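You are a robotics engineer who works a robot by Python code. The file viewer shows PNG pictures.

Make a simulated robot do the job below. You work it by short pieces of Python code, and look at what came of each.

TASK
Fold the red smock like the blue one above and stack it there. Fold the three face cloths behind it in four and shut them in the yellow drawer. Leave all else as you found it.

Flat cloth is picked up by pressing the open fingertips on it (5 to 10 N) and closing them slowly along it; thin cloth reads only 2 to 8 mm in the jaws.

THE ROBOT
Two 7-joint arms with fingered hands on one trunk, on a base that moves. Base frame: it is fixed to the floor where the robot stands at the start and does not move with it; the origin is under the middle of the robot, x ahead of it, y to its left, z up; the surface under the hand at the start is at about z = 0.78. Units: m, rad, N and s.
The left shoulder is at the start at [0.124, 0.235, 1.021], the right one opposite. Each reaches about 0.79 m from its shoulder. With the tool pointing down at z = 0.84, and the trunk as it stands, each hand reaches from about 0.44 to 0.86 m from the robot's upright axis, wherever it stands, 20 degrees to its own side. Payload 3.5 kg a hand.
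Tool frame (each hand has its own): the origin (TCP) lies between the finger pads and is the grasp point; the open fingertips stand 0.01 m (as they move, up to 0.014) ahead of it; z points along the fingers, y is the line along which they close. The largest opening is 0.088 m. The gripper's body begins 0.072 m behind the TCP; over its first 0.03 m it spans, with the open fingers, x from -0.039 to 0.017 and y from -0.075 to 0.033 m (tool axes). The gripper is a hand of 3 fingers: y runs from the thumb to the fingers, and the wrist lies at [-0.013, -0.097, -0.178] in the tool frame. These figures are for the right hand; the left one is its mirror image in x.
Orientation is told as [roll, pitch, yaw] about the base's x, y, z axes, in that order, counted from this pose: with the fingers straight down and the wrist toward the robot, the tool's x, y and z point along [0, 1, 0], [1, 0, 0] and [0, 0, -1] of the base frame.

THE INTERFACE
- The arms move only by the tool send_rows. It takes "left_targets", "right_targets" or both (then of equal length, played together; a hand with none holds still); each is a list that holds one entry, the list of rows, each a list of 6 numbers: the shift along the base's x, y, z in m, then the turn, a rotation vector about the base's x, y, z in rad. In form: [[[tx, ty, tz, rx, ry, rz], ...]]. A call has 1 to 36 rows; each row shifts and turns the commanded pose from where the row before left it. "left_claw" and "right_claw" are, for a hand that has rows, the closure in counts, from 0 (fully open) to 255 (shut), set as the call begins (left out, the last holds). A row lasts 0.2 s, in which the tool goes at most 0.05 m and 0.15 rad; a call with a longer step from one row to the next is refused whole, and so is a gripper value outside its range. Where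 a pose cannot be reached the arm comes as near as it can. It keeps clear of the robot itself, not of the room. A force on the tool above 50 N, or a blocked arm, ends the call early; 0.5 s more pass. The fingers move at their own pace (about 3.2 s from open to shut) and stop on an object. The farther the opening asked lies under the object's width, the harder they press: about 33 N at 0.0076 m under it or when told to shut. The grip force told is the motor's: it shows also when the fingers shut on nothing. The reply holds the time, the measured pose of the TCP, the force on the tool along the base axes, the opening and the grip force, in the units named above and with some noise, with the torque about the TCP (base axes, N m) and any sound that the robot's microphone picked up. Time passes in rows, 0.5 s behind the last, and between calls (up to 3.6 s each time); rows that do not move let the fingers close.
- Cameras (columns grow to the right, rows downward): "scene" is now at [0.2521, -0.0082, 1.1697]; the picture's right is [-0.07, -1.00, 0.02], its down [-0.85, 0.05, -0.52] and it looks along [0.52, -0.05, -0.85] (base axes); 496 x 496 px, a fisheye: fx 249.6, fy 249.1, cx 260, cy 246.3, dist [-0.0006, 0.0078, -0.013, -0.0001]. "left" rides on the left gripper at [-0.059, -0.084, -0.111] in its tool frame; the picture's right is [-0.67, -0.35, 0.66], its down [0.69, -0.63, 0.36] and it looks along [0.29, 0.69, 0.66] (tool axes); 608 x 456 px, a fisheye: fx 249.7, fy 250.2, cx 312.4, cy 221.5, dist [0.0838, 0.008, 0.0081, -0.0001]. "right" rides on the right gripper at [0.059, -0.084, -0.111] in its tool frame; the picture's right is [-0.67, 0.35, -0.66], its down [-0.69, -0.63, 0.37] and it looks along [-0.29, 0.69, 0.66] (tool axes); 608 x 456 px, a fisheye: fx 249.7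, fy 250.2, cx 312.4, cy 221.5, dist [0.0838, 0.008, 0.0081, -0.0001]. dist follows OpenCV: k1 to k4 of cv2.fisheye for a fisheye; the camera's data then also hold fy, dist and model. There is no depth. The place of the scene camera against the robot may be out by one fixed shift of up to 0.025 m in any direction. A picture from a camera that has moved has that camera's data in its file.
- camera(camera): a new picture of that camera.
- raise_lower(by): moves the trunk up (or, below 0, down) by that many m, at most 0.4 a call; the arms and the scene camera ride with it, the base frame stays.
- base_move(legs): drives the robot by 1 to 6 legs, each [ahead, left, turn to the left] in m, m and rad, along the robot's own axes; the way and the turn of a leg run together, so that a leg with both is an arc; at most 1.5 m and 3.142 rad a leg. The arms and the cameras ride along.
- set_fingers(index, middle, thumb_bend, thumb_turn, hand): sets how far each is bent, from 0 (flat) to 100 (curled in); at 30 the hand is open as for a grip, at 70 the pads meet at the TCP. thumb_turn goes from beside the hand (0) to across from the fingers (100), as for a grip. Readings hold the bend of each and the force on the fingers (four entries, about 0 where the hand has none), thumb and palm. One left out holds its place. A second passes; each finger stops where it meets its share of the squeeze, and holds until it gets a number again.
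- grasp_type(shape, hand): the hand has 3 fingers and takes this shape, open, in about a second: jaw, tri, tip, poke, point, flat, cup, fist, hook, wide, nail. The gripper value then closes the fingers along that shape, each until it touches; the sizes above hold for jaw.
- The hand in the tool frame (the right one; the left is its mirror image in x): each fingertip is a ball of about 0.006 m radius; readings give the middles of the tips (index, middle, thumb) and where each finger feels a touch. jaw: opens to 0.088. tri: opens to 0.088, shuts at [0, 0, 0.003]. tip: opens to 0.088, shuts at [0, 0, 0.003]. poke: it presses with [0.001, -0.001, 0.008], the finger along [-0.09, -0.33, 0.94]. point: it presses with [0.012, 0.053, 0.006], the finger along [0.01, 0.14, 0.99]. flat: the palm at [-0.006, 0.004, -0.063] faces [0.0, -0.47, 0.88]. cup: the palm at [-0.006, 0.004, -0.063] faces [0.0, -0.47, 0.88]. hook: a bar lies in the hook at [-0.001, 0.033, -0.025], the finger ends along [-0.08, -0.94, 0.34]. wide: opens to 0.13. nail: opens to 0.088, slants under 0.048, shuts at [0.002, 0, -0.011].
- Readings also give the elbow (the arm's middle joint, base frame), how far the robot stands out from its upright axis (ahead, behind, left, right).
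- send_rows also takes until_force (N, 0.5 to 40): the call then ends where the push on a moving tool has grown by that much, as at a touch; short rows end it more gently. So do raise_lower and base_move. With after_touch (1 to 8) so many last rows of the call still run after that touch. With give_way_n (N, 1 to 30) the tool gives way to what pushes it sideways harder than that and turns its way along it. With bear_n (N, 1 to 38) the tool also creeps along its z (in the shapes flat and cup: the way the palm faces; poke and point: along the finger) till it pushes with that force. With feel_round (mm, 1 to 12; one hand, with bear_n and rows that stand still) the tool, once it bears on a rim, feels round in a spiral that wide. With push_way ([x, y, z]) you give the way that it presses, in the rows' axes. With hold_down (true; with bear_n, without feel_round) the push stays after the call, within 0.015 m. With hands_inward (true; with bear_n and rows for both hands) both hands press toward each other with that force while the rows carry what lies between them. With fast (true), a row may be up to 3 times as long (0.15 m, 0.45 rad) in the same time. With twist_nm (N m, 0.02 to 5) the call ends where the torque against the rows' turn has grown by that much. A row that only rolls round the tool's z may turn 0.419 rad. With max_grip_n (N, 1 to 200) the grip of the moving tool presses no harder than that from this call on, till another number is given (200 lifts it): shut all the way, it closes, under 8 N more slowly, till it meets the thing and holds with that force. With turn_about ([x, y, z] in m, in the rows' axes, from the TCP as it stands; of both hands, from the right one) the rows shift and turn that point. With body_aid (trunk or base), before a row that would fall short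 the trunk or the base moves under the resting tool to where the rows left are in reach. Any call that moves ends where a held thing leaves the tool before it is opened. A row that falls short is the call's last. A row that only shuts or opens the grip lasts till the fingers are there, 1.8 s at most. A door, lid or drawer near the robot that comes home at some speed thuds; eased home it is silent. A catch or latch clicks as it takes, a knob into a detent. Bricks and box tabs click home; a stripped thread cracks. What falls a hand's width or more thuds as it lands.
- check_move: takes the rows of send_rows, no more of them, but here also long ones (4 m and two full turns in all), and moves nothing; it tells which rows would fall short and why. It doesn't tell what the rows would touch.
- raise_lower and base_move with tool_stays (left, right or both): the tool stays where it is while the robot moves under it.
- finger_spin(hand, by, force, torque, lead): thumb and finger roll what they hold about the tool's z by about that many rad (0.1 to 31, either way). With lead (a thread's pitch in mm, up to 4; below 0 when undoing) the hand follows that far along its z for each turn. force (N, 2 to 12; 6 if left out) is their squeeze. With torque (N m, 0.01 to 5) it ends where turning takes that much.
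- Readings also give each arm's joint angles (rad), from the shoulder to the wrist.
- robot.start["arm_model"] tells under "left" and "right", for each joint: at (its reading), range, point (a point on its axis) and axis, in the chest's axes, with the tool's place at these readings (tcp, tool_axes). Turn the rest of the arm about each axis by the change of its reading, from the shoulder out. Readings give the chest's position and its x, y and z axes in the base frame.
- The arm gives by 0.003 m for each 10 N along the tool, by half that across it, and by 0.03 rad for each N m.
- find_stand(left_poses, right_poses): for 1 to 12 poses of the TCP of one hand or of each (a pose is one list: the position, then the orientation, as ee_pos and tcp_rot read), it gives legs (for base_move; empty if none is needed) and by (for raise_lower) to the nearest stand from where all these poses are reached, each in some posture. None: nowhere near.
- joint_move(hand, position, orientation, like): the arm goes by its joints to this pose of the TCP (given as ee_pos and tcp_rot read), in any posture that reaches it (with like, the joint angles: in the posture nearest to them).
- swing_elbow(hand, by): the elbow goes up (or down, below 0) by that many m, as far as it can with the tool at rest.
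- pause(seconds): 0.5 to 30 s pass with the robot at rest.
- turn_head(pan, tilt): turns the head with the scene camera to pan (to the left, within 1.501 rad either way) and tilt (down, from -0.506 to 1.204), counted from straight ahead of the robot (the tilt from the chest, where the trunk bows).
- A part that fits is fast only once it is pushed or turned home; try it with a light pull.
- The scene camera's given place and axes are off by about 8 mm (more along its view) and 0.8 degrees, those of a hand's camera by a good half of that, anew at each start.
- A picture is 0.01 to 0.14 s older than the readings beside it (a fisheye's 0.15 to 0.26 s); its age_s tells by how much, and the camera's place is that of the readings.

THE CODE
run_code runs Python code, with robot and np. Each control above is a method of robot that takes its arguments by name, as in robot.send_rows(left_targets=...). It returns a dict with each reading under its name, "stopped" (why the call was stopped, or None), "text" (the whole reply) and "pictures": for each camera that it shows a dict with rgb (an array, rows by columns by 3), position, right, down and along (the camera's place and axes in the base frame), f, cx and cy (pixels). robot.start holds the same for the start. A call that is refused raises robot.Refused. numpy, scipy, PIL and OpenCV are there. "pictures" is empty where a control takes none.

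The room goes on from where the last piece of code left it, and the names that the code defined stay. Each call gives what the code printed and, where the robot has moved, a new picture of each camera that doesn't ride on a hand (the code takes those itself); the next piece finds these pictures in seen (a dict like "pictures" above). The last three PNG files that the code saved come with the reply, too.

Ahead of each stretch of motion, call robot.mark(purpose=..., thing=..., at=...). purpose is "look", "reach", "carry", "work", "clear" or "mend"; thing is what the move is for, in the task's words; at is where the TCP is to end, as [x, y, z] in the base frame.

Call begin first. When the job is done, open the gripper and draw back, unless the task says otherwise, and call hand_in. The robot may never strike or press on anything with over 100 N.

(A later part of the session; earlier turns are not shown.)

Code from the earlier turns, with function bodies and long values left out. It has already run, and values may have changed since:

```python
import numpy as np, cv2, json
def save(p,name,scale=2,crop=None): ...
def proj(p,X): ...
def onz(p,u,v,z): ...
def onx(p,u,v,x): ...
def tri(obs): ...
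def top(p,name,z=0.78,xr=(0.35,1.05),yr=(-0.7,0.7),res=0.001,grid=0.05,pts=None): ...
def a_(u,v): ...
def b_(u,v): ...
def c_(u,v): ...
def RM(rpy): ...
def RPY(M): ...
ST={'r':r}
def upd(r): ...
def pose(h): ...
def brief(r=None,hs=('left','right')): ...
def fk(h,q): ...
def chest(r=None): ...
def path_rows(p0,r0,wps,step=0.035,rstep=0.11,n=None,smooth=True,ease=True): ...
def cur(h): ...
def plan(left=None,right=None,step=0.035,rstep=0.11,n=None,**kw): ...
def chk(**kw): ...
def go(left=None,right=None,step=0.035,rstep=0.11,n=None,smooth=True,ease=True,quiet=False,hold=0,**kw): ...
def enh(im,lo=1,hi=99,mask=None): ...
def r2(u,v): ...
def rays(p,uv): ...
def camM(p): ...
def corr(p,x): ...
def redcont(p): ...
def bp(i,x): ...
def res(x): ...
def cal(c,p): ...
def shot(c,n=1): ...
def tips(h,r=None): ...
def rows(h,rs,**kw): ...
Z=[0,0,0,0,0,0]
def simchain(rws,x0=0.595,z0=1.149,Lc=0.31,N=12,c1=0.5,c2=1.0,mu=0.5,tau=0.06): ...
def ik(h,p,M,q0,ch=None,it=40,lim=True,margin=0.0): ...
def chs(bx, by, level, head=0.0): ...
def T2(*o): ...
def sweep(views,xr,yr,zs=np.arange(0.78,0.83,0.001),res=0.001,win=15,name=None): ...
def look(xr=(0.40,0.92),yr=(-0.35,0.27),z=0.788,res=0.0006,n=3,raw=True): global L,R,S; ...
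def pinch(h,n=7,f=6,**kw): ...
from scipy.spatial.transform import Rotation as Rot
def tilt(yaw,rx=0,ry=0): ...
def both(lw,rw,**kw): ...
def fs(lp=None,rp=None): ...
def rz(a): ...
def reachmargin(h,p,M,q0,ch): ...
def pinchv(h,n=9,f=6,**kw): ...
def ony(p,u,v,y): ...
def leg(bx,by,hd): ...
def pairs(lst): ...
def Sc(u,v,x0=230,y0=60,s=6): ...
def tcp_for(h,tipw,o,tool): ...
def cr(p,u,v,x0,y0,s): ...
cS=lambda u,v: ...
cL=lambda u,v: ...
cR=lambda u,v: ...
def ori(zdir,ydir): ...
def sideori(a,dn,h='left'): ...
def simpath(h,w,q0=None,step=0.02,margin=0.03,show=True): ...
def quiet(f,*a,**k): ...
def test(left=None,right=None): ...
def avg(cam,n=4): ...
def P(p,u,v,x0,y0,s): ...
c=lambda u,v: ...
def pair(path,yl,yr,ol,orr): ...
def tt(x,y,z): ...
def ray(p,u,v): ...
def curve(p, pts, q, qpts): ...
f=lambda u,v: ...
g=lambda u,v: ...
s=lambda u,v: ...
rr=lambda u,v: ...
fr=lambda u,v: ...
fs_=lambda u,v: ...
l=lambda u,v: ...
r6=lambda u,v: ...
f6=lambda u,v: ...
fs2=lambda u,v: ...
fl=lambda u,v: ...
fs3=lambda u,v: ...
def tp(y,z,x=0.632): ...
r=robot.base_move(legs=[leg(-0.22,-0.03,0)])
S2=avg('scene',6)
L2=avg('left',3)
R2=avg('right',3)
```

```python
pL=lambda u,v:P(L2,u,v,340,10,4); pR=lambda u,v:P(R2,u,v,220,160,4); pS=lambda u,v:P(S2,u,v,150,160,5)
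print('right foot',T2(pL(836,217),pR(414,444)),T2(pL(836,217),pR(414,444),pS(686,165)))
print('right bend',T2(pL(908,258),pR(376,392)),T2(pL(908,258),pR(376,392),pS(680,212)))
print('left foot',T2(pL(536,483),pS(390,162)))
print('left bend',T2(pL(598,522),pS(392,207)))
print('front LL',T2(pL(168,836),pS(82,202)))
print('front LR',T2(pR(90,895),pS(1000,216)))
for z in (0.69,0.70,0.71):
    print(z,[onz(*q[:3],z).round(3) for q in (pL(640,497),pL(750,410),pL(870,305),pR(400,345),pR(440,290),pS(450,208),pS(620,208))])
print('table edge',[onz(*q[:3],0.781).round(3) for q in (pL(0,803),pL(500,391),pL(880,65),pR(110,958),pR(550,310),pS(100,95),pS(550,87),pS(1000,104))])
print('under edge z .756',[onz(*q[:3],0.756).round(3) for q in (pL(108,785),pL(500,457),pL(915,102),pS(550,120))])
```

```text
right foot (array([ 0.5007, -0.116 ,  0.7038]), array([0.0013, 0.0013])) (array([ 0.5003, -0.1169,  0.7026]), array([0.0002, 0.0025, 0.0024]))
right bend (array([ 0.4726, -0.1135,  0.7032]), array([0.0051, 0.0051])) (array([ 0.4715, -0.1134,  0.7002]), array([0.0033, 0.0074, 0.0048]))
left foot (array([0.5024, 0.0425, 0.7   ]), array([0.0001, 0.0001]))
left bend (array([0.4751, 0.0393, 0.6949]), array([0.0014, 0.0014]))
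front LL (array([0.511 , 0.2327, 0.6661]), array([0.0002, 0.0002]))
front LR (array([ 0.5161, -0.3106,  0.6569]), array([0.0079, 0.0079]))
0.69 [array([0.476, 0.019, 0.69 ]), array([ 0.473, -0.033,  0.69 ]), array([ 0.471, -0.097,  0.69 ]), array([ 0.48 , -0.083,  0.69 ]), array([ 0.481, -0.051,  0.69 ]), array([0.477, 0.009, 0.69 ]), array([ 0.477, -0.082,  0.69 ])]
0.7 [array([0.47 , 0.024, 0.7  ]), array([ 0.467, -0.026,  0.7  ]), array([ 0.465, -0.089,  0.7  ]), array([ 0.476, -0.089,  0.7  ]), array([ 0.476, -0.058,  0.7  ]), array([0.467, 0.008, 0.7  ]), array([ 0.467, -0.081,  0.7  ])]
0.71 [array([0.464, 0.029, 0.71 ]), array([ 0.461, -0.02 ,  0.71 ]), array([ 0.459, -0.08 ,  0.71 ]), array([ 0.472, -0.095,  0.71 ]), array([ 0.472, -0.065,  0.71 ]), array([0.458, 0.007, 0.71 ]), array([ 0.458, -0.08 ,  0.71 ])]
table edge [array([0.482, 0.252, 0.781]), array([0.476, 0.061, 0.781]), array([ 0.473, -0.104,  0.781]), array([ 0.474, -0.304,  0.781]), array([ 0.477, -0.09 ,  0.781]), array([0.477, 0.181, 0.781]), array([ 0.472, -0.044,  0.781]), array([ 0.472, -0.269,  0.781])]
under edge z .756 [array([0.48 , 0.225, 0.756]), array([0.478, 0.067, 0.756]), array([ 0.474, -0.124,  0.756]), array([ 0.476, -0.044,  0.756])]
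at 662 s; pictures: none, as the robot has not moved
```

```python
print(ST['r']['text'][:2500])
def hori(p,yaw):
    M=Rot.from_rotvec([0,0,yaw]).as_matrix()@Rot.from_rotvec([0,-p,0]).as_matrix()@RM((0,0,0))
    return tuple(RPY(M))
for p,yaw in [(1.0,0),(1.2,0),(1.3,-0.3),(1.4,-0.5),(1.1,-0.3)]:
    o=hori(p,yaw);zt=RM(o)[:,2];g=np.array([0.469,-0.02,0.70])+0.008*zt
    print('---',p,yaw,g.round(3))
    test(left=[(g-0.07*zt,o),(g,o)])
    test(left=[(g-0.07*zt,o),(g,o),(g-[0.24,0,0],o)])
```

```text
time: 661.7
left_ee_pos: [0.3562, 0.2477, 0.8904]
left_tcp_rot: [0.002, 0.003, 0.098]
left_ft_force: [0.9, 0.6, -1.2]
left_wrist_torque: [0.1, 0.09, -0.18]
left_width: 0.0452
left_grip_force: 0.1
left_shape: jaw
left_bend: [49.0, 49.0, 50.0, 100.0]
left_finger forces: [0.1, 0.1, 0.0, 0.1, 0.0, 0.0]
left_fingertips: [[-0.0052, 0.0288, 0.0018], [0.0102, 0.0287, 0.0032], [-0.0002, -0.0299, 0.0031]]
left_joint angles: [1.56, 1.468, -1.204, 1.997, 1.511, -1.379, 1.524]
left_elbow: [0.054, 0.454, 1.091]
right_ee_pos: [0.4028, -0.2105, 0.8708]
right_tcp_rot: [0.01, 0.218, 1.634]
right_ft_force: [1.4, -0.8, -0.5]
right_wrist_torque: [0.31, 0.08, 0.14]
right_width: 0.0672
right_grip_force: 0.2
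right_shape: jaw
right_bend: [39.0, 39.0, 40.0, 99.0]
right_finger forces: [0.0, 0.1, 0.0, 0.0, 0.0, 0.1]
right_fingertips: [[0.0056, 0.04, 0.0031], [-0.0091, 0.0405, 0.0038], [0.0003, -0.0397, 0.0031]]
right_joint angles: [1.517, 0.831, -0.836, 1.143, 2.307, -1.92, -0.398]
right_elbow: [0.165, -0.394, 1.014]
trunk travel left (down, up): [-0.129, 0.325]
robot x, y, heading: [-0.2192, -0.0326, 0.001]
stands out: [0.7, 0.26, 0.56, 0.44]
chest position: [-0.1664, -0.0319, 1.0433]
chest axes: [[0.9606, 0.0005, -0.278], [-0.0007, 1.0, -0.0004], [0.278, 0.0006, 0.9606]]
head pan, tilt: [0.002, 0.723]
stops so far: 1
--- 1.0 0 [ 0.476 -0.02   0.696]
every row is in reach
left fingertips at the last pose, as now bent (base frame): [[0.495, -0.024, 0.718], [0.495, -0.009, 0.718], [0.463, -0.019, 0.668]]
left elbow zmin 0.873 ymin 0.188 ymax 0.451 end [0.14  0.188 0.873] err 0.0000 q [ 1.29  0.25 -1.6   0.94 -0.25 -1.44  2.64]
every row is in reach
left fingertips at the last pose, as now bent (base frame): [[0.255, -0.024, 0.718], [0.255, -0.009, 0.718], [0.223, -0.019, 0.668]]
left elbow zmin 0.794 ymin 0.199 ymax 0.450 end [0.056 0.267 0.794] err 0.0003 q [ 0.87  0.4  -1.57  1.77 -0.31 -2.13  2.51]
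--- 1.2 0 [ 0.476 -0.02   0.697]
every row is in reach
left fingertips at the last pose, as now bent (base frame): [[0.491, -0.024, 0.722], [0.491, -0.009, 0.722], [0.469, -0.019, 0.667]]
left elbow zmin 0.849 ymin 0.153 ymax 0.451 end [0.119 0.153 0.852] err 0.0001 q [ 1.23  0.11 -1.61  0.64 -0.45 -1.51  2.86]
every row is in reach
left fingertips at the last pose, as now bent (base frame): [[0.251, -0.024, 0.722], [0.251, -0.009, 0.722], [0.23, -0.019, 0.667]]
left elbow zmin 0.785 ymin 0.171 ymax 0.451 end [0.045 0.257 0.785] err 0.0003 q [ 0.84  0.36 -1.6   1.61 -0.5  -2.17  2.61]
--- 1.3 -0.3 [ 0.476 -0.022  0.698]
left hand would fall short: row 16 (row 16: joint 7 at its end (1 is at the shoulder); short by 0.008 m and 0.0 rad; another posture of the arm reaches the last pose; with body_aid the robot looks for a place from which the rows are in reach)
left fingertips at the last pose, as now bent (base frame): [[0.486, -0.03, 0.724], [0.49, -0.015, 0.724], [0.472, -0.02, 0.667]]
left elbow zmin 0.809 ymin 0.190 ymax 0.452 end [0.089 0.19  0.814] err 0.0093 q [ 1.    0.17 -1.    0.69 -1.57 -1.1   2.97]
every row is in reach
left fingertips at the last pose, as now bent (base frame): [[0.246, -0.029, 0.724], [0.251, -0.015, 0.724], [0.233, -0.019, 0.667]]
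left elbow zmin 0.749 ymin 0.197 ymax 0.452 end [-0.064  0.293  0.749] err 0.0019 q [ 0.42  0.4  -1.1   1.61 -1.55 -1.23  2.47]
--- 1.4 -0.5 [ 0.476 -0.024  0.699]
left hand would fall short: row 17 (row 17: the arm is stretched; short by 0.012 m and 0.0 rad; the last pose is in reach with the trunk moved by -0.05 m; with body_aid the robot looks for a place from which the rows are in reach)
left fingertips at the last pose, as now bent (base frame): [[0.481, -0.031, 0.726], [0.488, -0.018, 0.726], [0.474, -0.022, 0.668]]
left elbow zmin 0.800 ymin 0.238 ymax 0.455 end [0.083 0.238 0.81 ] err 0.0773 q [ 1.03  0.37 -1.25  0.85 -1.37 -1.14  2.97]
left hand would fall short: row 24 (row 24: the arm would meet the robot's body; short by 0.019 m and 0.0 rad; another posture of the arm reaches the last pose; with body_aid the robot looks for a place from which the rows are in reach)
left fingertips at the last pose, as now bent (base frame): [[0.241, -0.031, 0.726], [0.248, -0.018, 0.726], [0.235, -0.022, 0.668]]
left elbow zmin 0.772 ymin 0.244 ymax 0.455 end [-0.013  0.316  0.772] err 0.0731 q [ 0.6   0.52 -1.28  1.53 -1.54 -1.37  2.76]
--- 1.1 -0.3 [ 0.476 -0.022  0.696]
every row is in reach
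left fingertips at the last pose, as now bent (base frame): [[0.49, -0.031, 0.72], [0.495, -0.017, 0.72], [0.466, -0.018, 0.668]]
left elbow zmin 0.850 ymin 0.225 ymax 0.452 end [0.124 0.225 0.851] err 0.0000 q [ 1.16  0.34 -1.42  0.92 -0.92 -1.1   2.77]
every row is in reach
left fingertips at the last pose, as now bent (base frame): [[0.25, -0.031, 0.72], [0.255, -0.017, 0.72], [0.226, -0.018, 0.668]]
left elbow zmin 0.792 ymin 0.239 ymax 0.452 end [0.024 0.318 0.792] err 0.0003 q [ 0.74  0.56 -1.46  1.79 -0.87 -1.56  2.36]
at 662 s; pictures: scene
```

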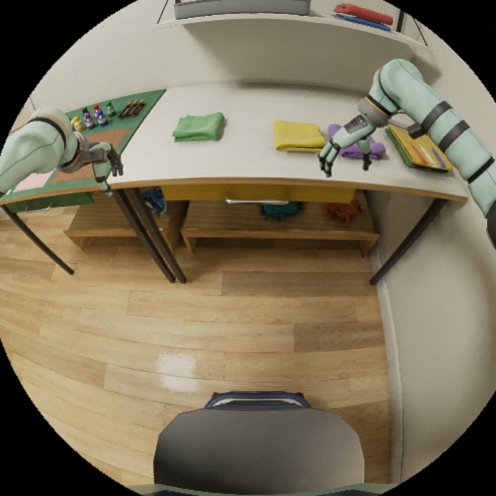

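```python
oH=hori(1.2,-0.08);zH=RM(oH)[:,2];gH=np.array([0.469,-0.025,0.70])+0.009*zH
pre=gH-0.055*zH
test(left=[((0.37,0.07,0.78),hori(0.8,-0.02)),(pre,oH),(gH,oH)])
robot.mark(purpose='reach',thing='yellow drawer handle',at=[float(v) for v in gH])
r=go(left=[((0.37,0.07,0.78),hori(0.8,-0.02)),(pre,oH)],left_claw=140,hold=1)
L=shot('left',2);S=shot('scene',2);R=shot('right',2);save(L,'left.png',2);save(S,'a.png',2);save(R,'right.png',2);print(tips('left').round(3),r['left_elbow'])
```

```text
every row is in reach
left fingertips at the last pose, as now bent (base frame): [[0.491, -0.031, 0.722], [0.492, -0.016, 0.722], [0.47, -0.024, 0.667]]
left elbow zmin 0.852 ymin 0.162 ymax 0.452 end [0.122 0.162 0.852] err 0.0001 q [ 1.23  0.14 -1.61  0.67 -0.54 -1.45  2.88]
t 665.5 stopped None base [-0.219, -0.0327, 0.001] trunk [-0.129, 0.325]
  left [0.4269, -0.0211, 0.7159] [0.01, -1.196, -0.087] F [1.4, -0.1, -2.6] w 0.0402 g 0.1 ff [0.1, 0.0, 0.0, 0.0, 0.0, 0.0] elb [0.123, 0.227, 0.849] q [1.159, 0.351, -1.534, 1.182, -0.497, -1.646, 2.683]
  > left joints allow a turn about the tool's z of: [2.443, -0.873]
  > stops so far: 1
[[ 0.438 -0.027  0.738]
 [ 0.44  -0.013  0.739]
 [ 0.419 -0.021  0.69 ]] [0.123, 0.227, 0.849]
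at 666 s; pictures: scene, left.png, a.png, right.png
```

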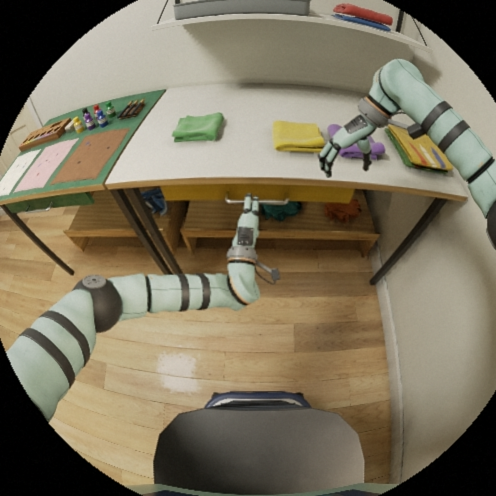

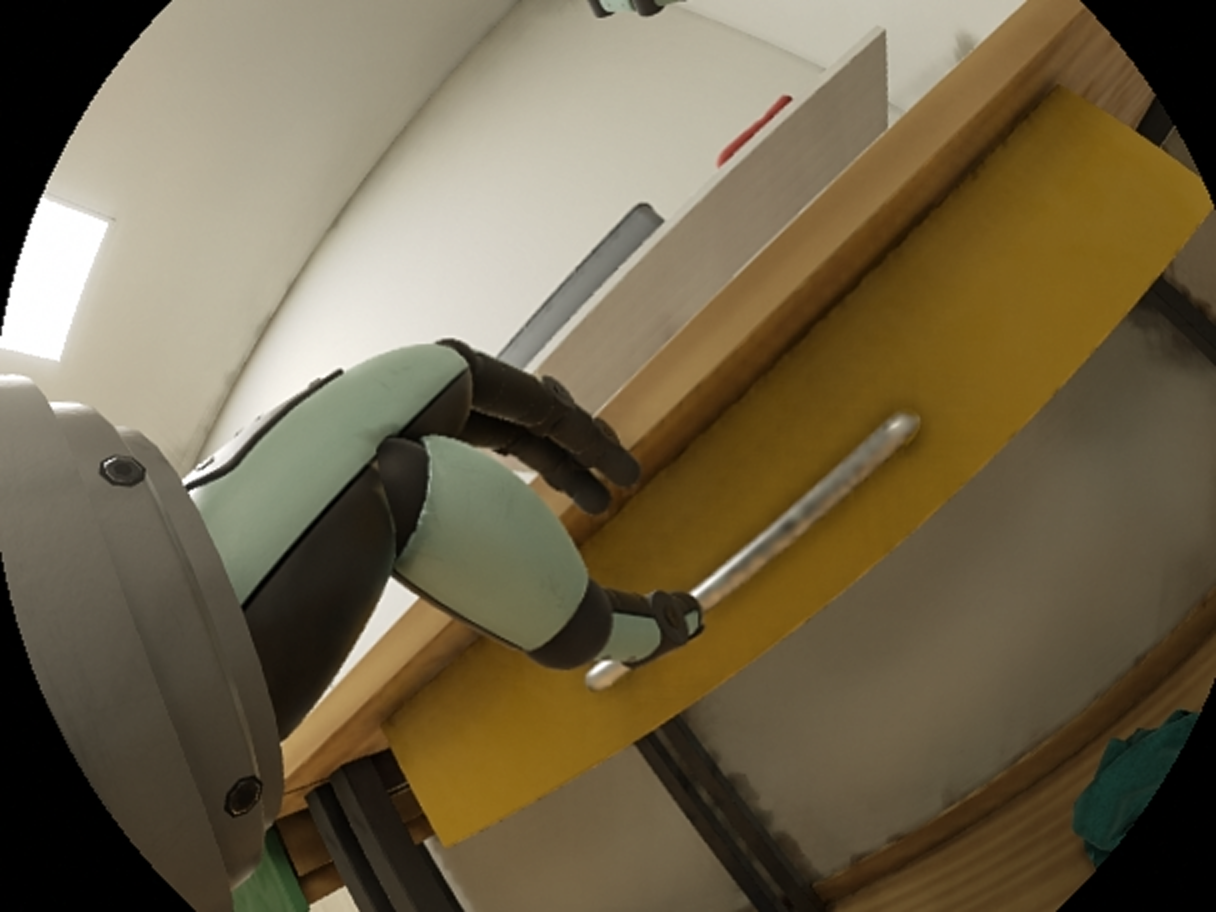

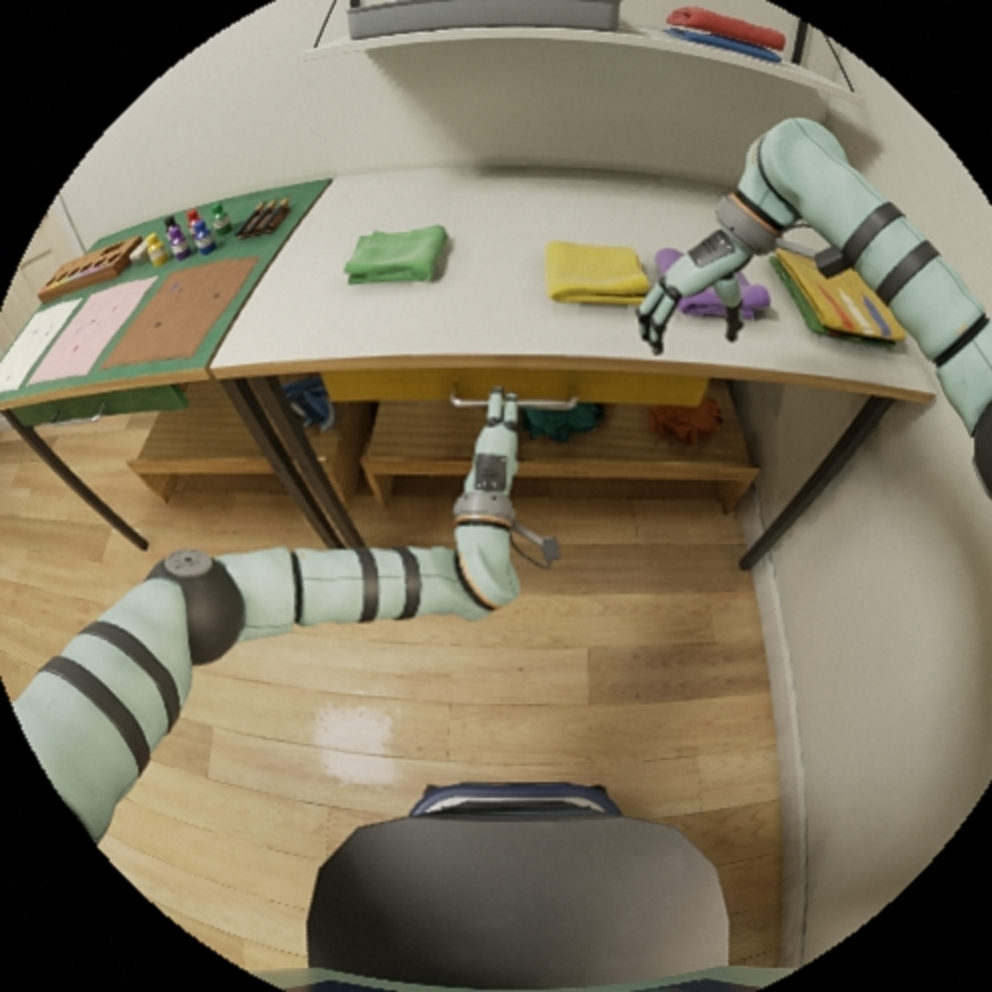

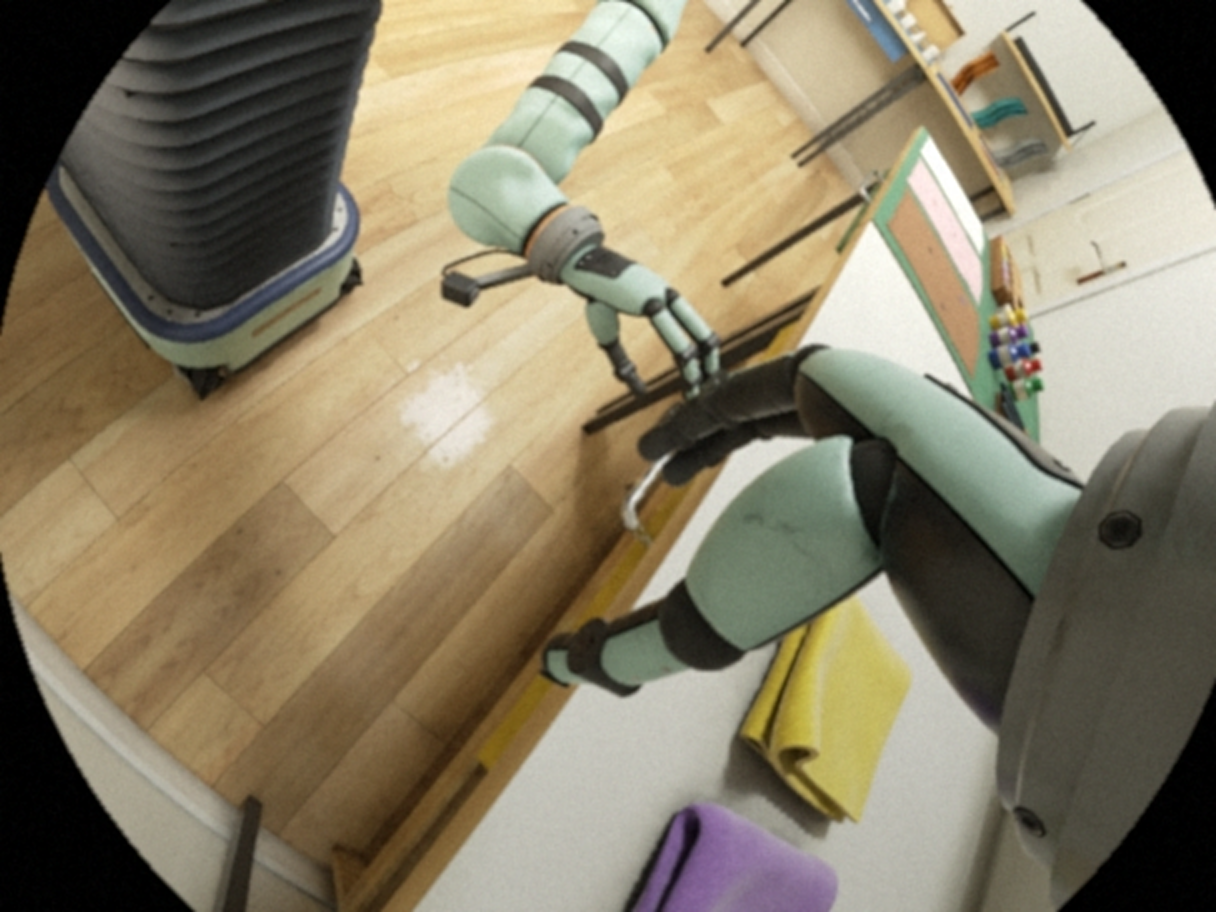

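```python
L3=L
print('right bend',T2(pL(908,258),(L,903,428,2)))
print('left bend',T2(pL(598,522),(L,603,676,2)))
print('LL',T2(pL(168,836),(L,446,846,2)))
def onx(p,u,v,x,s=2):
    d=ray(p,(u+.5)/s-.5,(v+.5)/s-.5);return (p['position']+d*(x-p['position'][0])/d[0]).round(4)
print([onx(L,*q,0.503) for q in [(446,846),(383,727),(1056,85),(1205,185),(800,335),(900,545)]])
print([onx(L,*q,0.47) for q in [(720,580),(800,513),(870,455)]])
curve(L,[(360,290),(400,256),(435,227)],L2,[(340+640/4,10+497/4),(340+750/4,10+410/4),(340+890/4,10+287/4)])
```

```text
right bend (array([ 0.4702, -0.1139,  0.6962]), array([0.0035, 0.0035]))
left bend (array([0.4744, 0.0409, 0.6964]), array([0.0018, 0.0018]))
LL (array([0.5087, 0.234 , 0.6653]), array([0.0025, 0.0025]))
[array([0.503 , 0.23  , 0.6645]), array([0.503 , 0.2291, 0.7513]), array([ 0.503 , -0.3101,  0.7566]), array([ 0.503 , -0.3109,  0.6707]), array([ 0.503 , -0.1156,  0.7571]), array([ 0.503 , -0.0843,  0.6617])]
[array([ 0.47  , -0.0246,  0.6967]), array([ 0.47  , -0.0634,  0.6965]), array([ 0.47  , -0.0958,  0.6951])]
(360, 290) (array([ 0.4686, -0.0254,  0.6966]), array([0.0005, 0.0005]))
(400, 256) (array([ 0.4684, -0.0635,  0.6962]), array([0.0002, 0.0002]))
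(435, 227) (array([ 0.4682, -0.0959,  0.695 ]), array([0., 0.]))
at 666 s; pictures: none, as the robot has not moved
```

```python
gH=np.array([0.469,-0.025,0.697])+0.009*zH
r=go(left=[(gH,oH)],step=0.02,until_force=10)
if not r['stopped']:
    r=rows('left',[Z]*6,left_claw=255)
print(r['left_fingertips'])
L=shot('left',2);save(L,'left.png',2)
```

```text
t 668.2 stopped None base [-0.219, -0.0327, 0.001] trunk [-0.129, 0.325]
  left [0.4778, -0.0258, 0.693] [-0.01, -1.197, -0.075] F [-0.7, -1.0, -1.8] w 0.0402 g 0.1 ff [0.0, 0.0, 0.0, 0.0, 0.0, 0.1] elb [0.122, 0.17, 0.849] q [1.21, 0.166, -1.569, 0.719, -0.586, -1.45, 2.859]
  > left joints allow a turn about the tool's z of: [2.443, -0.175]
  > stops so far: 1
t 671.5 stopped None base [-0.219, -0.0327, 0.001] trunk [-0.129, 0.325]
  left [0.4792, -0.0256, 0.6895] [-0.011, -1.204, -0.075] F [2.7, 0.2, -7.8] w 0.0 g 33.3 ff [2.3, 0.2, 0.1, 0.0, 34.4, 0.0] elb [0.12, 0.166, 0.848] q [1.204, 0.152, -1.573, 0.688, -0.597, -1.454, 2.88]
  > left_mean force: [0.88, -0.01, -3.96]
  > left_touch: [[-0.0062, 0.004, -0.0098], -, [0.0002, -0.0039, -0.0055]]
  > right_mean force: [2.26, 0.05, 0.45]
  > left joints allow a turn about the tool's z of: [2.443, -0.175]
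  > stops so far: 1
[[-0.0046, 0.0, 0.0012], [0.0098, -0.0049, -0.0004], [-0.0002, -0.0037, 0.0007]]
at 672 s; pictures: scene, left.png
```

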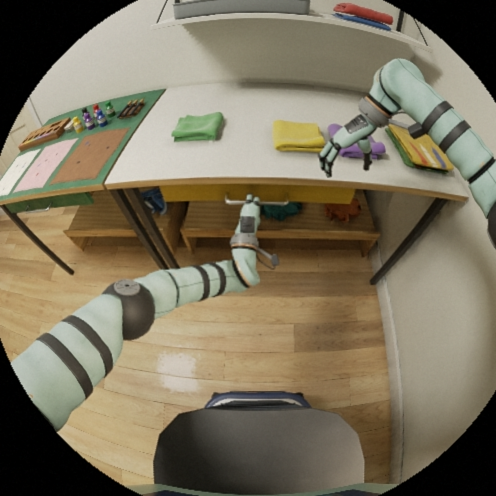

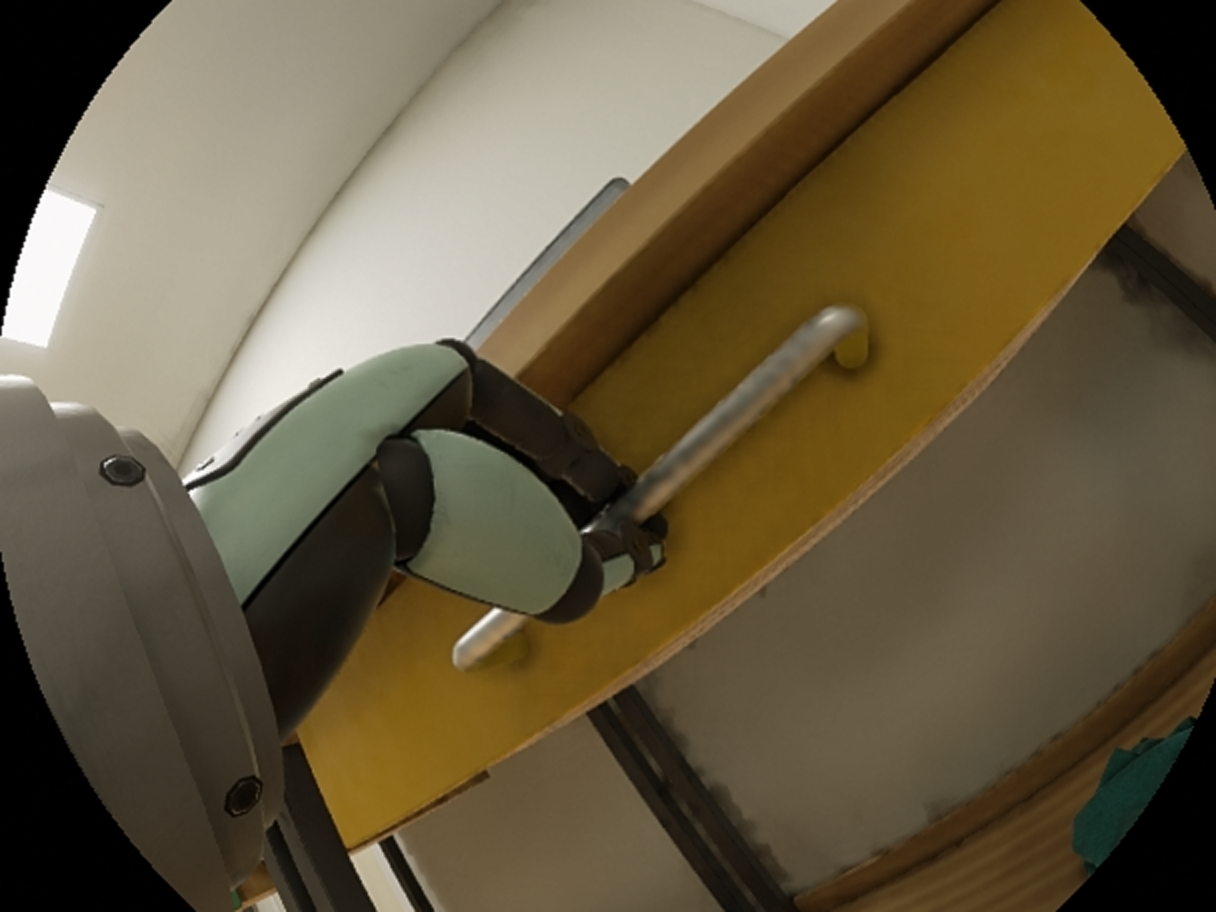

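```python
robot.mark(purpose='work',thing='yellow drawer',at=[0.248,-0.024,0.692])
r=rows('left',[[-0.01,0,0,0,0,0]]*23,until_force=22,give_way_n=8)
print(r['text'][:200]); print([l for l in r['text'].split('\n') if 'sound' in l or 'stop' in l])
S=shot('scene',3);R=shot('right',2);L=shot('left',1);save(S,'a.png',2);save(R,'right.png',2);save(L,'left.png',2)
```

```text
t 681.1 stopped None base [-0.219, -0.0326, 0.001] trunk [-0.129, 0.325]
  left [0.2499, -0.0228, 0.689] [-0.012, -1.232, -0.068] F [3.8, 5.1, -1.9] w 0.0 g 33.0 ff [6.1, 0.6, 0.0, 0.1, 0.1, 0.1] elb [0.03, 0.267, 0.777] q [0.771, 0.384, -1.511, 1.566, -0.756, -1.936, 2.552]
  > left_touch: [[-0.0062, 0.005, -0.011], [0.0092, 0.0039, -0.0102], -]
  > left joints allow a turn about the tool's z of: [2.793, -0.698]
  > stops so far: 1
time: 681.1
left_ee_pos: [0.2499, -0.0228, 0.689]
left_tcp_rot: [-0.012, -1.232, -0.068]
left_ft_force: [3.8, 5.1, -1.9]
left_wrist_torque: [0.09, -0.27, -0.09]
left_width: 0.0
left_grip_force: 33.0
l
['stops so far: 1']
at 681 s; pictures: scene, a.png, right.png, left.png
```

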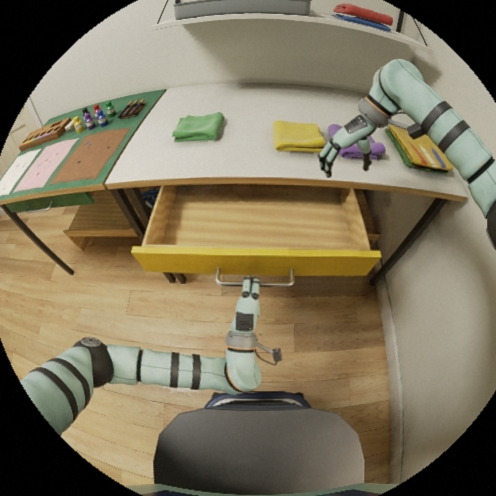

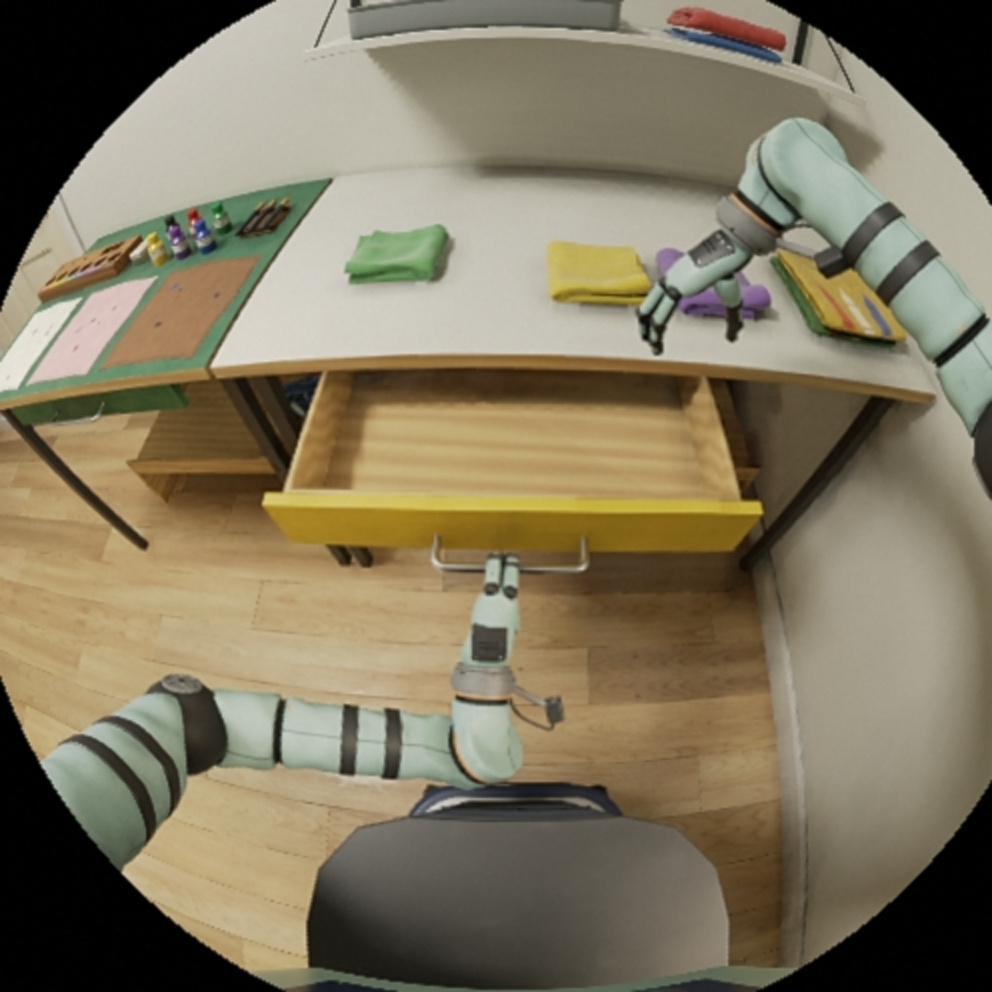

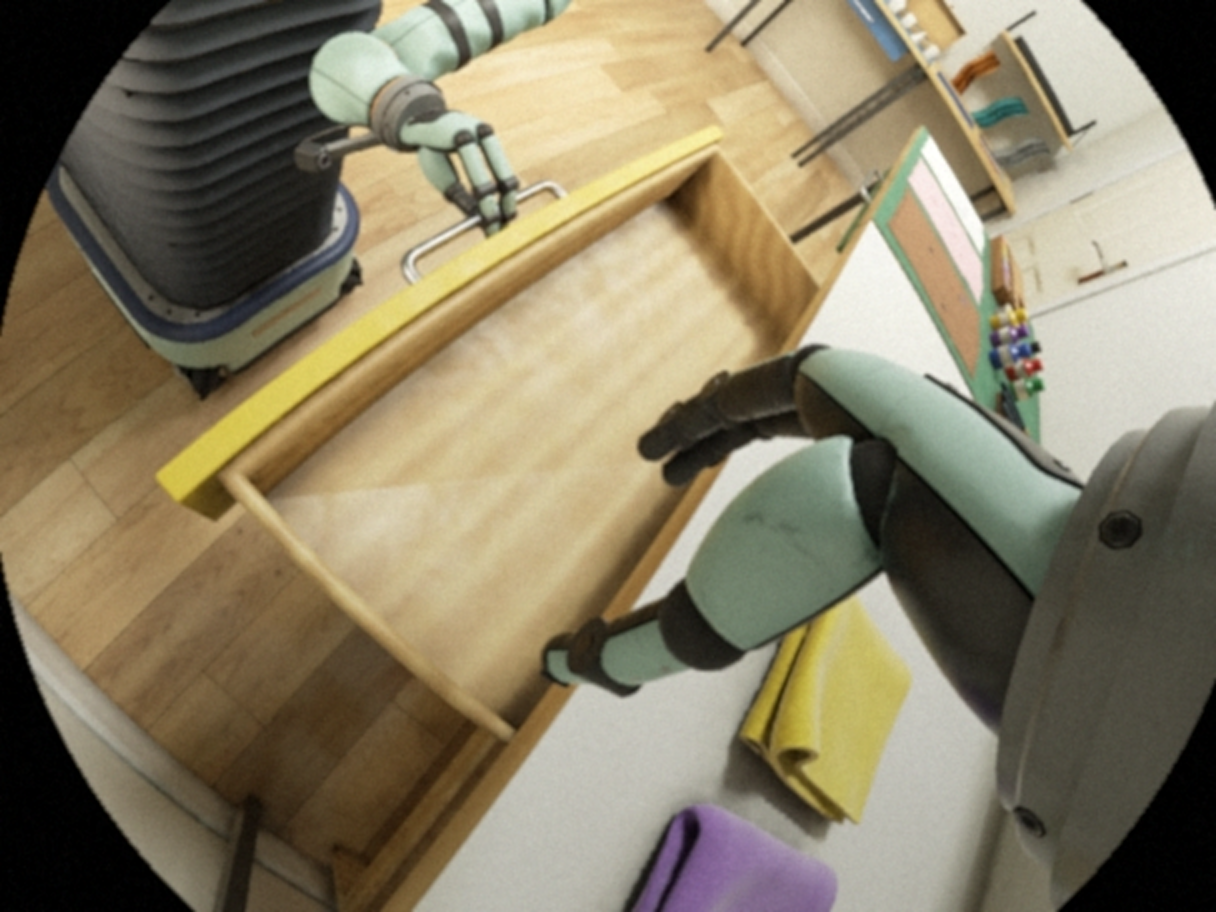

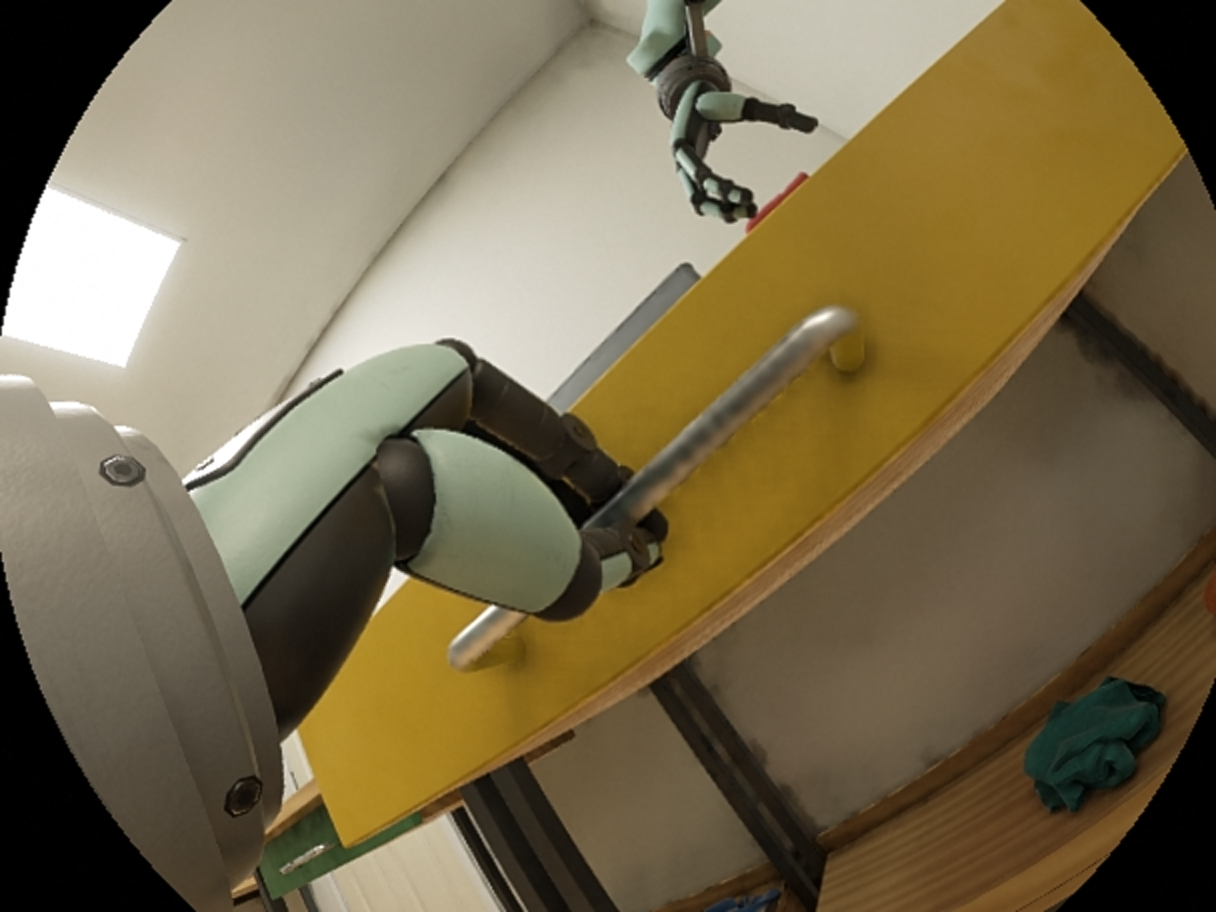

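```python
S4,R4=S,R
print('front top L outer',T2((S,264,503,2),(R,716,127,2)))
print('front top R outer',T2((S,763,514,2),(R,158,476,2)))
print('inner front top L',T2((S,291,490,2),(R,716,152,2)))
print('inner front top R',T2((S,735,500,2),(R,247,478,2)))
print('floor front L', [onz(R,668/2,198/2,z).round(3) for z in (0.66,0.67,0.68)])
print('floor front R', [onz(R,268/2,500/2,z).round(3) for z in (0.66,0.67,0.68)])
print('floor back L', [onz(S,347/2,404/2,z).round(3) for z in (0.66,0.67,0.68)])
print('floor back R', [onz(S,683/2,409/2,z).round(3) for z in (0.66,0.67,0.68)])
print('floor left edge', [onz(S,323/2,488/2,z).round(3) for z in (0.66,0.67,0.68)])
print('floor right edge', [onz(S,703/2,497/2,z).round(3) for z in (0.66,0.67,0.68)])
print('side top R',[onz(R,u/2,v/2,0.743).round(3) for u,v in [(250,490),(350,595),(510,728)]])
print('side top L',[onz(R,u/2,v/2,0.743).round(3) for u,v in [(720,155),(815,283)]])
save(S,'a.png',4,crop=(120,170,400,300))
```

```text
front top L outer (array([0.2864, 0.2412, 0.754 ]), array([0.0039, 0.0039]))
front top R outer (array([ 0.2716, -0.3017,  0.7513]), array([0.0049, 0.0049]))
inner front top L (array([0.3078, 0.2148, 0.7481]), array([0.0046, 0.0046]))
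inner front top R (array([ 0.2961, -0.2745,  0.7433]), array([0.0067, 0.0067]))
floor front L [array([0.312, 0.231, 0.66 ]), array([0.313, 0.216, 0.67 ]), array([0.315, 0.201, 0.68 ])]
floor front R [array([ 0.301, -0.267,  0.66 ]), array([ 0.303, -0.267,  0.67 ]), array([ 0.305, -0.267,  0.68 ])]
floor back L [array([0.509, 0.21 , 0.66 ]), array([0.499, 0.205, 0.67 ]), array([0.49 , 0.201, 0.68 ])]
floor back R [array([ 0.499, -0.284,  0.66 ]), array([ 0.49 , -0.279,  0.67 ]), array([ 0.481, -0.274,  0.68 ])]
floor left edge [array([0.361, 0.214, 0.66 ]), array([0.355, 0.209, 0.67 ]), array([0.348, 0.204, 0.68 ])]
floor right edge [array([ 0.347, -0.281,  0.66 ]), array([ 0.341, -0.276,  0.67 ]), array([ 0.335, -0.272,  0.68 ])]
side top R [array([ 0.305, -0.272,  0.743]), array([ 0.372, -0.274,  0.743]), array([ 0.479, -0.274,  0.743])]
side top L [array([0.315, 0.235, 0.743]), array([0.486, 0.231, 0.743])]
at 681 s; pictures: a.png
```

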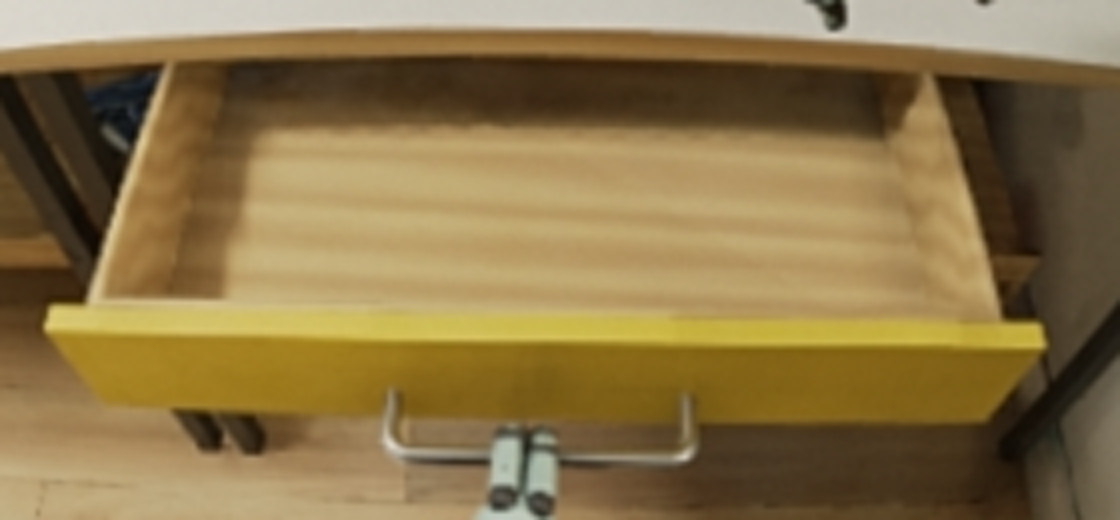

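```python
top(S4,'a.png',z=0.795,xr=(0.45,0.85),yr=(-0.48,0.30),res=0.0006)
oL=tilt(-1.57,0.2,0);oR=tilt(1.57,-0.2,0)
pL0,_=pose('left')
wl=[(pL0-0.03*zH,oH),((0.225,0.05,0.80),hori(0.7,-0.4)),((0.36,0.10,0.88),tilt(-1.1,0.1,-0.1)),((0.49,0.09,0.87),oL)]
test(left=wl)
dx=np.array([-0.2,0,0])
test(left=wl+[(np.array([0.49,0.09,0.79]),oL)])
print('drawer')
test(left=wl+[(np.array([0.39,0.17,0.90])+dx,oL),(np.array([0.39,0.17,0.80])+dx,tilt(-1.57,0.4,0)),(np.array([0.39,0.085,0.69])+dx,tilt(-1.57,0.5,0))])
test(right=[((0.43,-0.265,0.79),oR),(np.array([0.39,-0.24,0.90])+dx,oR),(np.array([0.39,-0.24,0.80])+dx,tilt(1.57,-0.4,0)),(np.array([0.39,-0.15,0.69])+dx,tilt(1.57,-0.5,0))])
```

```text
left hand would fall short: row 21 (row 21: the arm is stretched; short by 0.015 m and 0.052 rad; the last pose is in reach with the trunk moved by -0.05 m; with body_aid the robot looks for a place from which the rows are in reach)
left fingertips at the last pose, as now bent (base frame): [[0.482, 0.087, 0.869], [0.496, 0.092, 0.871], [0.488, 0.09, 0.871]]
left elbow zmin 0.776 ymin 0.157 ymax 0.432 end [0.194 0.157 1.052] err 0.0191 q [ 1.87  0.48 -1.56  0.36  2.8  -1.7  -0.83]
left hand would fall short: row 21, 22 (row 21: the arm is stretched; short by 0.006 m and 0.035 rad; the last pose is in reach with the trunk moved by -0.05 m; with body_aid the robot looks for a place from which the rows are in reach)
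left fingertips at the last pose, as now bent (base frame): [[0.482, 0.088, 0.79], [0.496, 0.092, 0.792], [0.488, 0.09, 0.791]]
left elbow zmin 0.776 ymin 0.197 ymax 0.432 end [0.196 0.202 1.024] err 0.0247 q [ 1.76  0.31 -1.6   0.08  2.83 -1.65 -1.02]
drawer
Traceback (most recent call last):
  File "code251", line 9, in <module>
    test(left=wl+[(np.array([0.39,0.17,0.90])+dx,oL),(np.array([0.39,0.17,0.80])+dx,tilt(-1.57,0.4,0)),(np.array([0.39,0.085,0.69])+dx,tilt(-1.57,0.5,0))])
    ~~~~^^^^^^^^^^^^^^^^^^^^^^^^^^^^^^^^^^^^^^^^^^^^^^^^^^^^^^^^^^^^^^^^^^^^^^^^^^^^^^^^^^^^^^^^^^^^^^^^^^^^^^^^^^^^^^^^^^^^^^^^^^^^^^^^^^^^^^^^^^^^^^^^^^^
  File "code149", line 13, in test
    t,o=quiet(chk,**kw); print(o[:600].strip())
        ~~~~~^^^^^^^^^^
  File "code149", line 7, in quiet
    with contextlib.redirect_stdout(b): r=f(*a,**k)
                                          ~^^^^^^^^
  File "code7", line 31, in chk
    t=robot.check_move(**plan(**kw))['text'];print(t);return t
      ~~~~~~~~~~~~~~~~^^^^^^^^^^^^^^
Refused: the rows must be a list of 1 to 36 entries
at 681 s; pictures: scene, a.png
```

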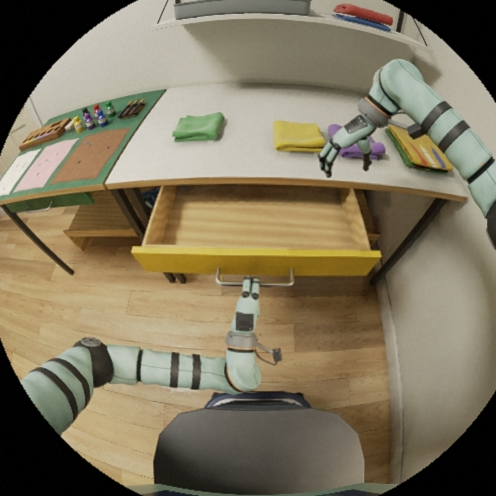

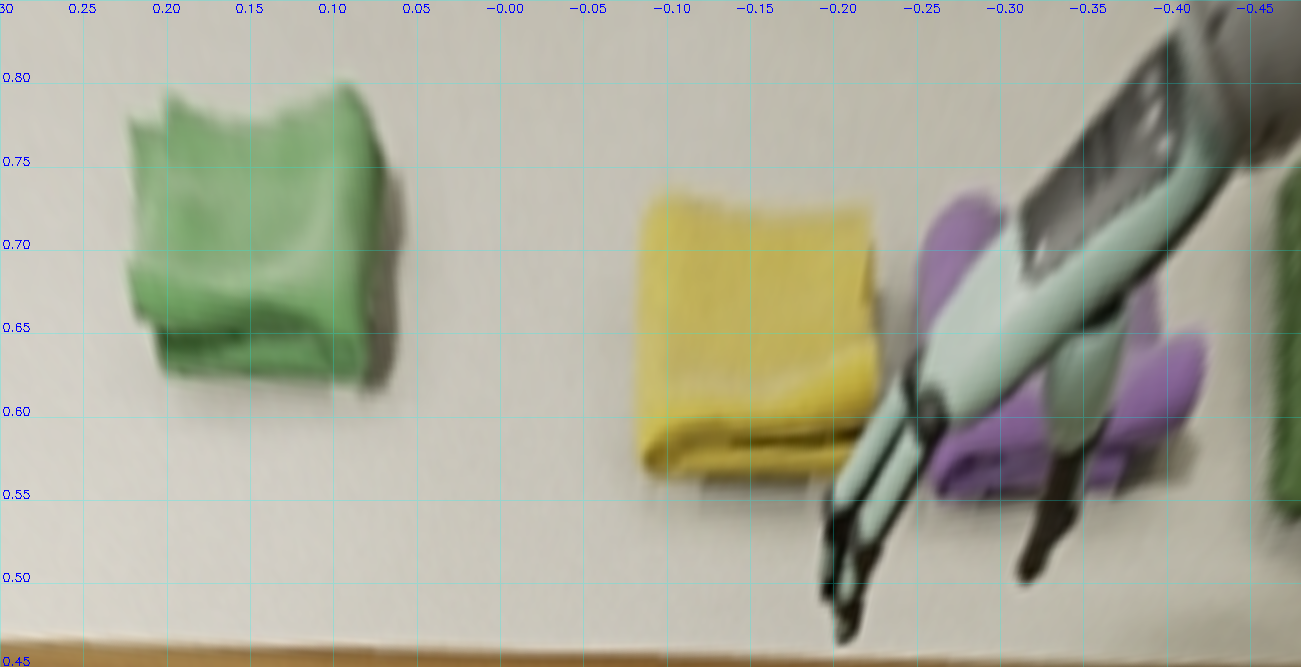

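```python
def test2(h,w,step=0.05,rstep=0.15):
    t=robot.check_move(**plan(**{h:w},step=step*2,rstep=rstep*2))['text'];print(t[:500].split('\n')[0])
    _,o=quiet(simpath,h,w);print(o.strip())
oL=tilt(-1.57,0.2,-0.18);oR=tilt(1.57,-0.2,0)
wl=[(pL0-0.03*zH,oH),((0.225,0.05,0.80),hori(0.7,-0.4)),((0.36,0.10,0.88),tilt(-1.1,0.1,-0.2)),((0.49,0.10,0.85),oL)]
test2('left',wl)
test2('left',wl+[(np.array([0.49,0.09,0.79]),oL)])
test2('left',wl+[(np.array([0.49,0.12,0.92]),oL)])
print('drawer')
test2('left',wl+[(np.array([0.39,0.17,0.92])+dx,oL),(np.array([0.39,0.17,0.80])+dx,tilt(-1.57,0.4,0)),(np.array([0.39,0.085,0.69])+dx,tilt(-1.57,0.5,0))])
test2('right',[((0.44,-0.1,0.79),oR),(np.array([0.39,-0.24,0.92])+dx,oR),(np.array([0.39,-0.24,0.80])+dx,tilt(1.57,-0.4,0)),(np.array([0.39,-0.15,0.69])+dx,tilt(1.57,-0.5,0))])
test2('right',[((0.44,-0.1,0.79),oR),(np.array([0.39,-0.08,0.92])+dx,oR),(np.array([0.39,-0.08,0.80])+dx,tilt(1.57,-0.4,0)),(np.array([0.39,0.02,0.69])+dx,tilt(1.57,-0.5,0))])
```

```text
every row is in reach
left elbow zmin 0.776 ymin 0.239 ymax 0.432 end [0.194 0.239 1.07 ] err 0.0003 q [ 1.87  0.61 -1.65  0.63  2.68 -1.35 -0.98]
every row is in reach
left elbow zmin 0.776 ymin 0.223 ymax 0.432 end [0.196 0.223 1.034] err 0.0002 q [ 1.78  0.53 -1.65  0.55  2.65 -1.26 -1.06]
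every row is in reach
left elbow zmin 0.776 ymin 0.243 ymax 0.432 end [0.189 0.246 1.104] err 0.0003 q [ 1.97  0.67 -1.64  0.6   2.76 -1.52 -0.92]
drawer
every row is in reach
left elbow zmin 0.776 ymin 0.264 ymax 0.454 end [0.18  0.297 1.085] err 0.0003 q [ 1.9   0.81 -2.06  2.    1.62 -0.82  0.24]
every row is in reach
right elbow zmin 0.908 ymin -0.529 ymax -0.295 end [ 0.115 -0.423  0.908] err 0.0003 q [ 1.12  0.83 -1.12  2.01  1.64 -1.71  0.3 ]
every row is in reach
right elbow zmin 0.919 ymin -0.414 ymax -0.264 end [ 0.169 -0.264  0.919] err 0.0003 q [ 1.41  0.34 -1.31  1.61  1.65 -1.64  0.47]
at 681 s; pictures: scene
```

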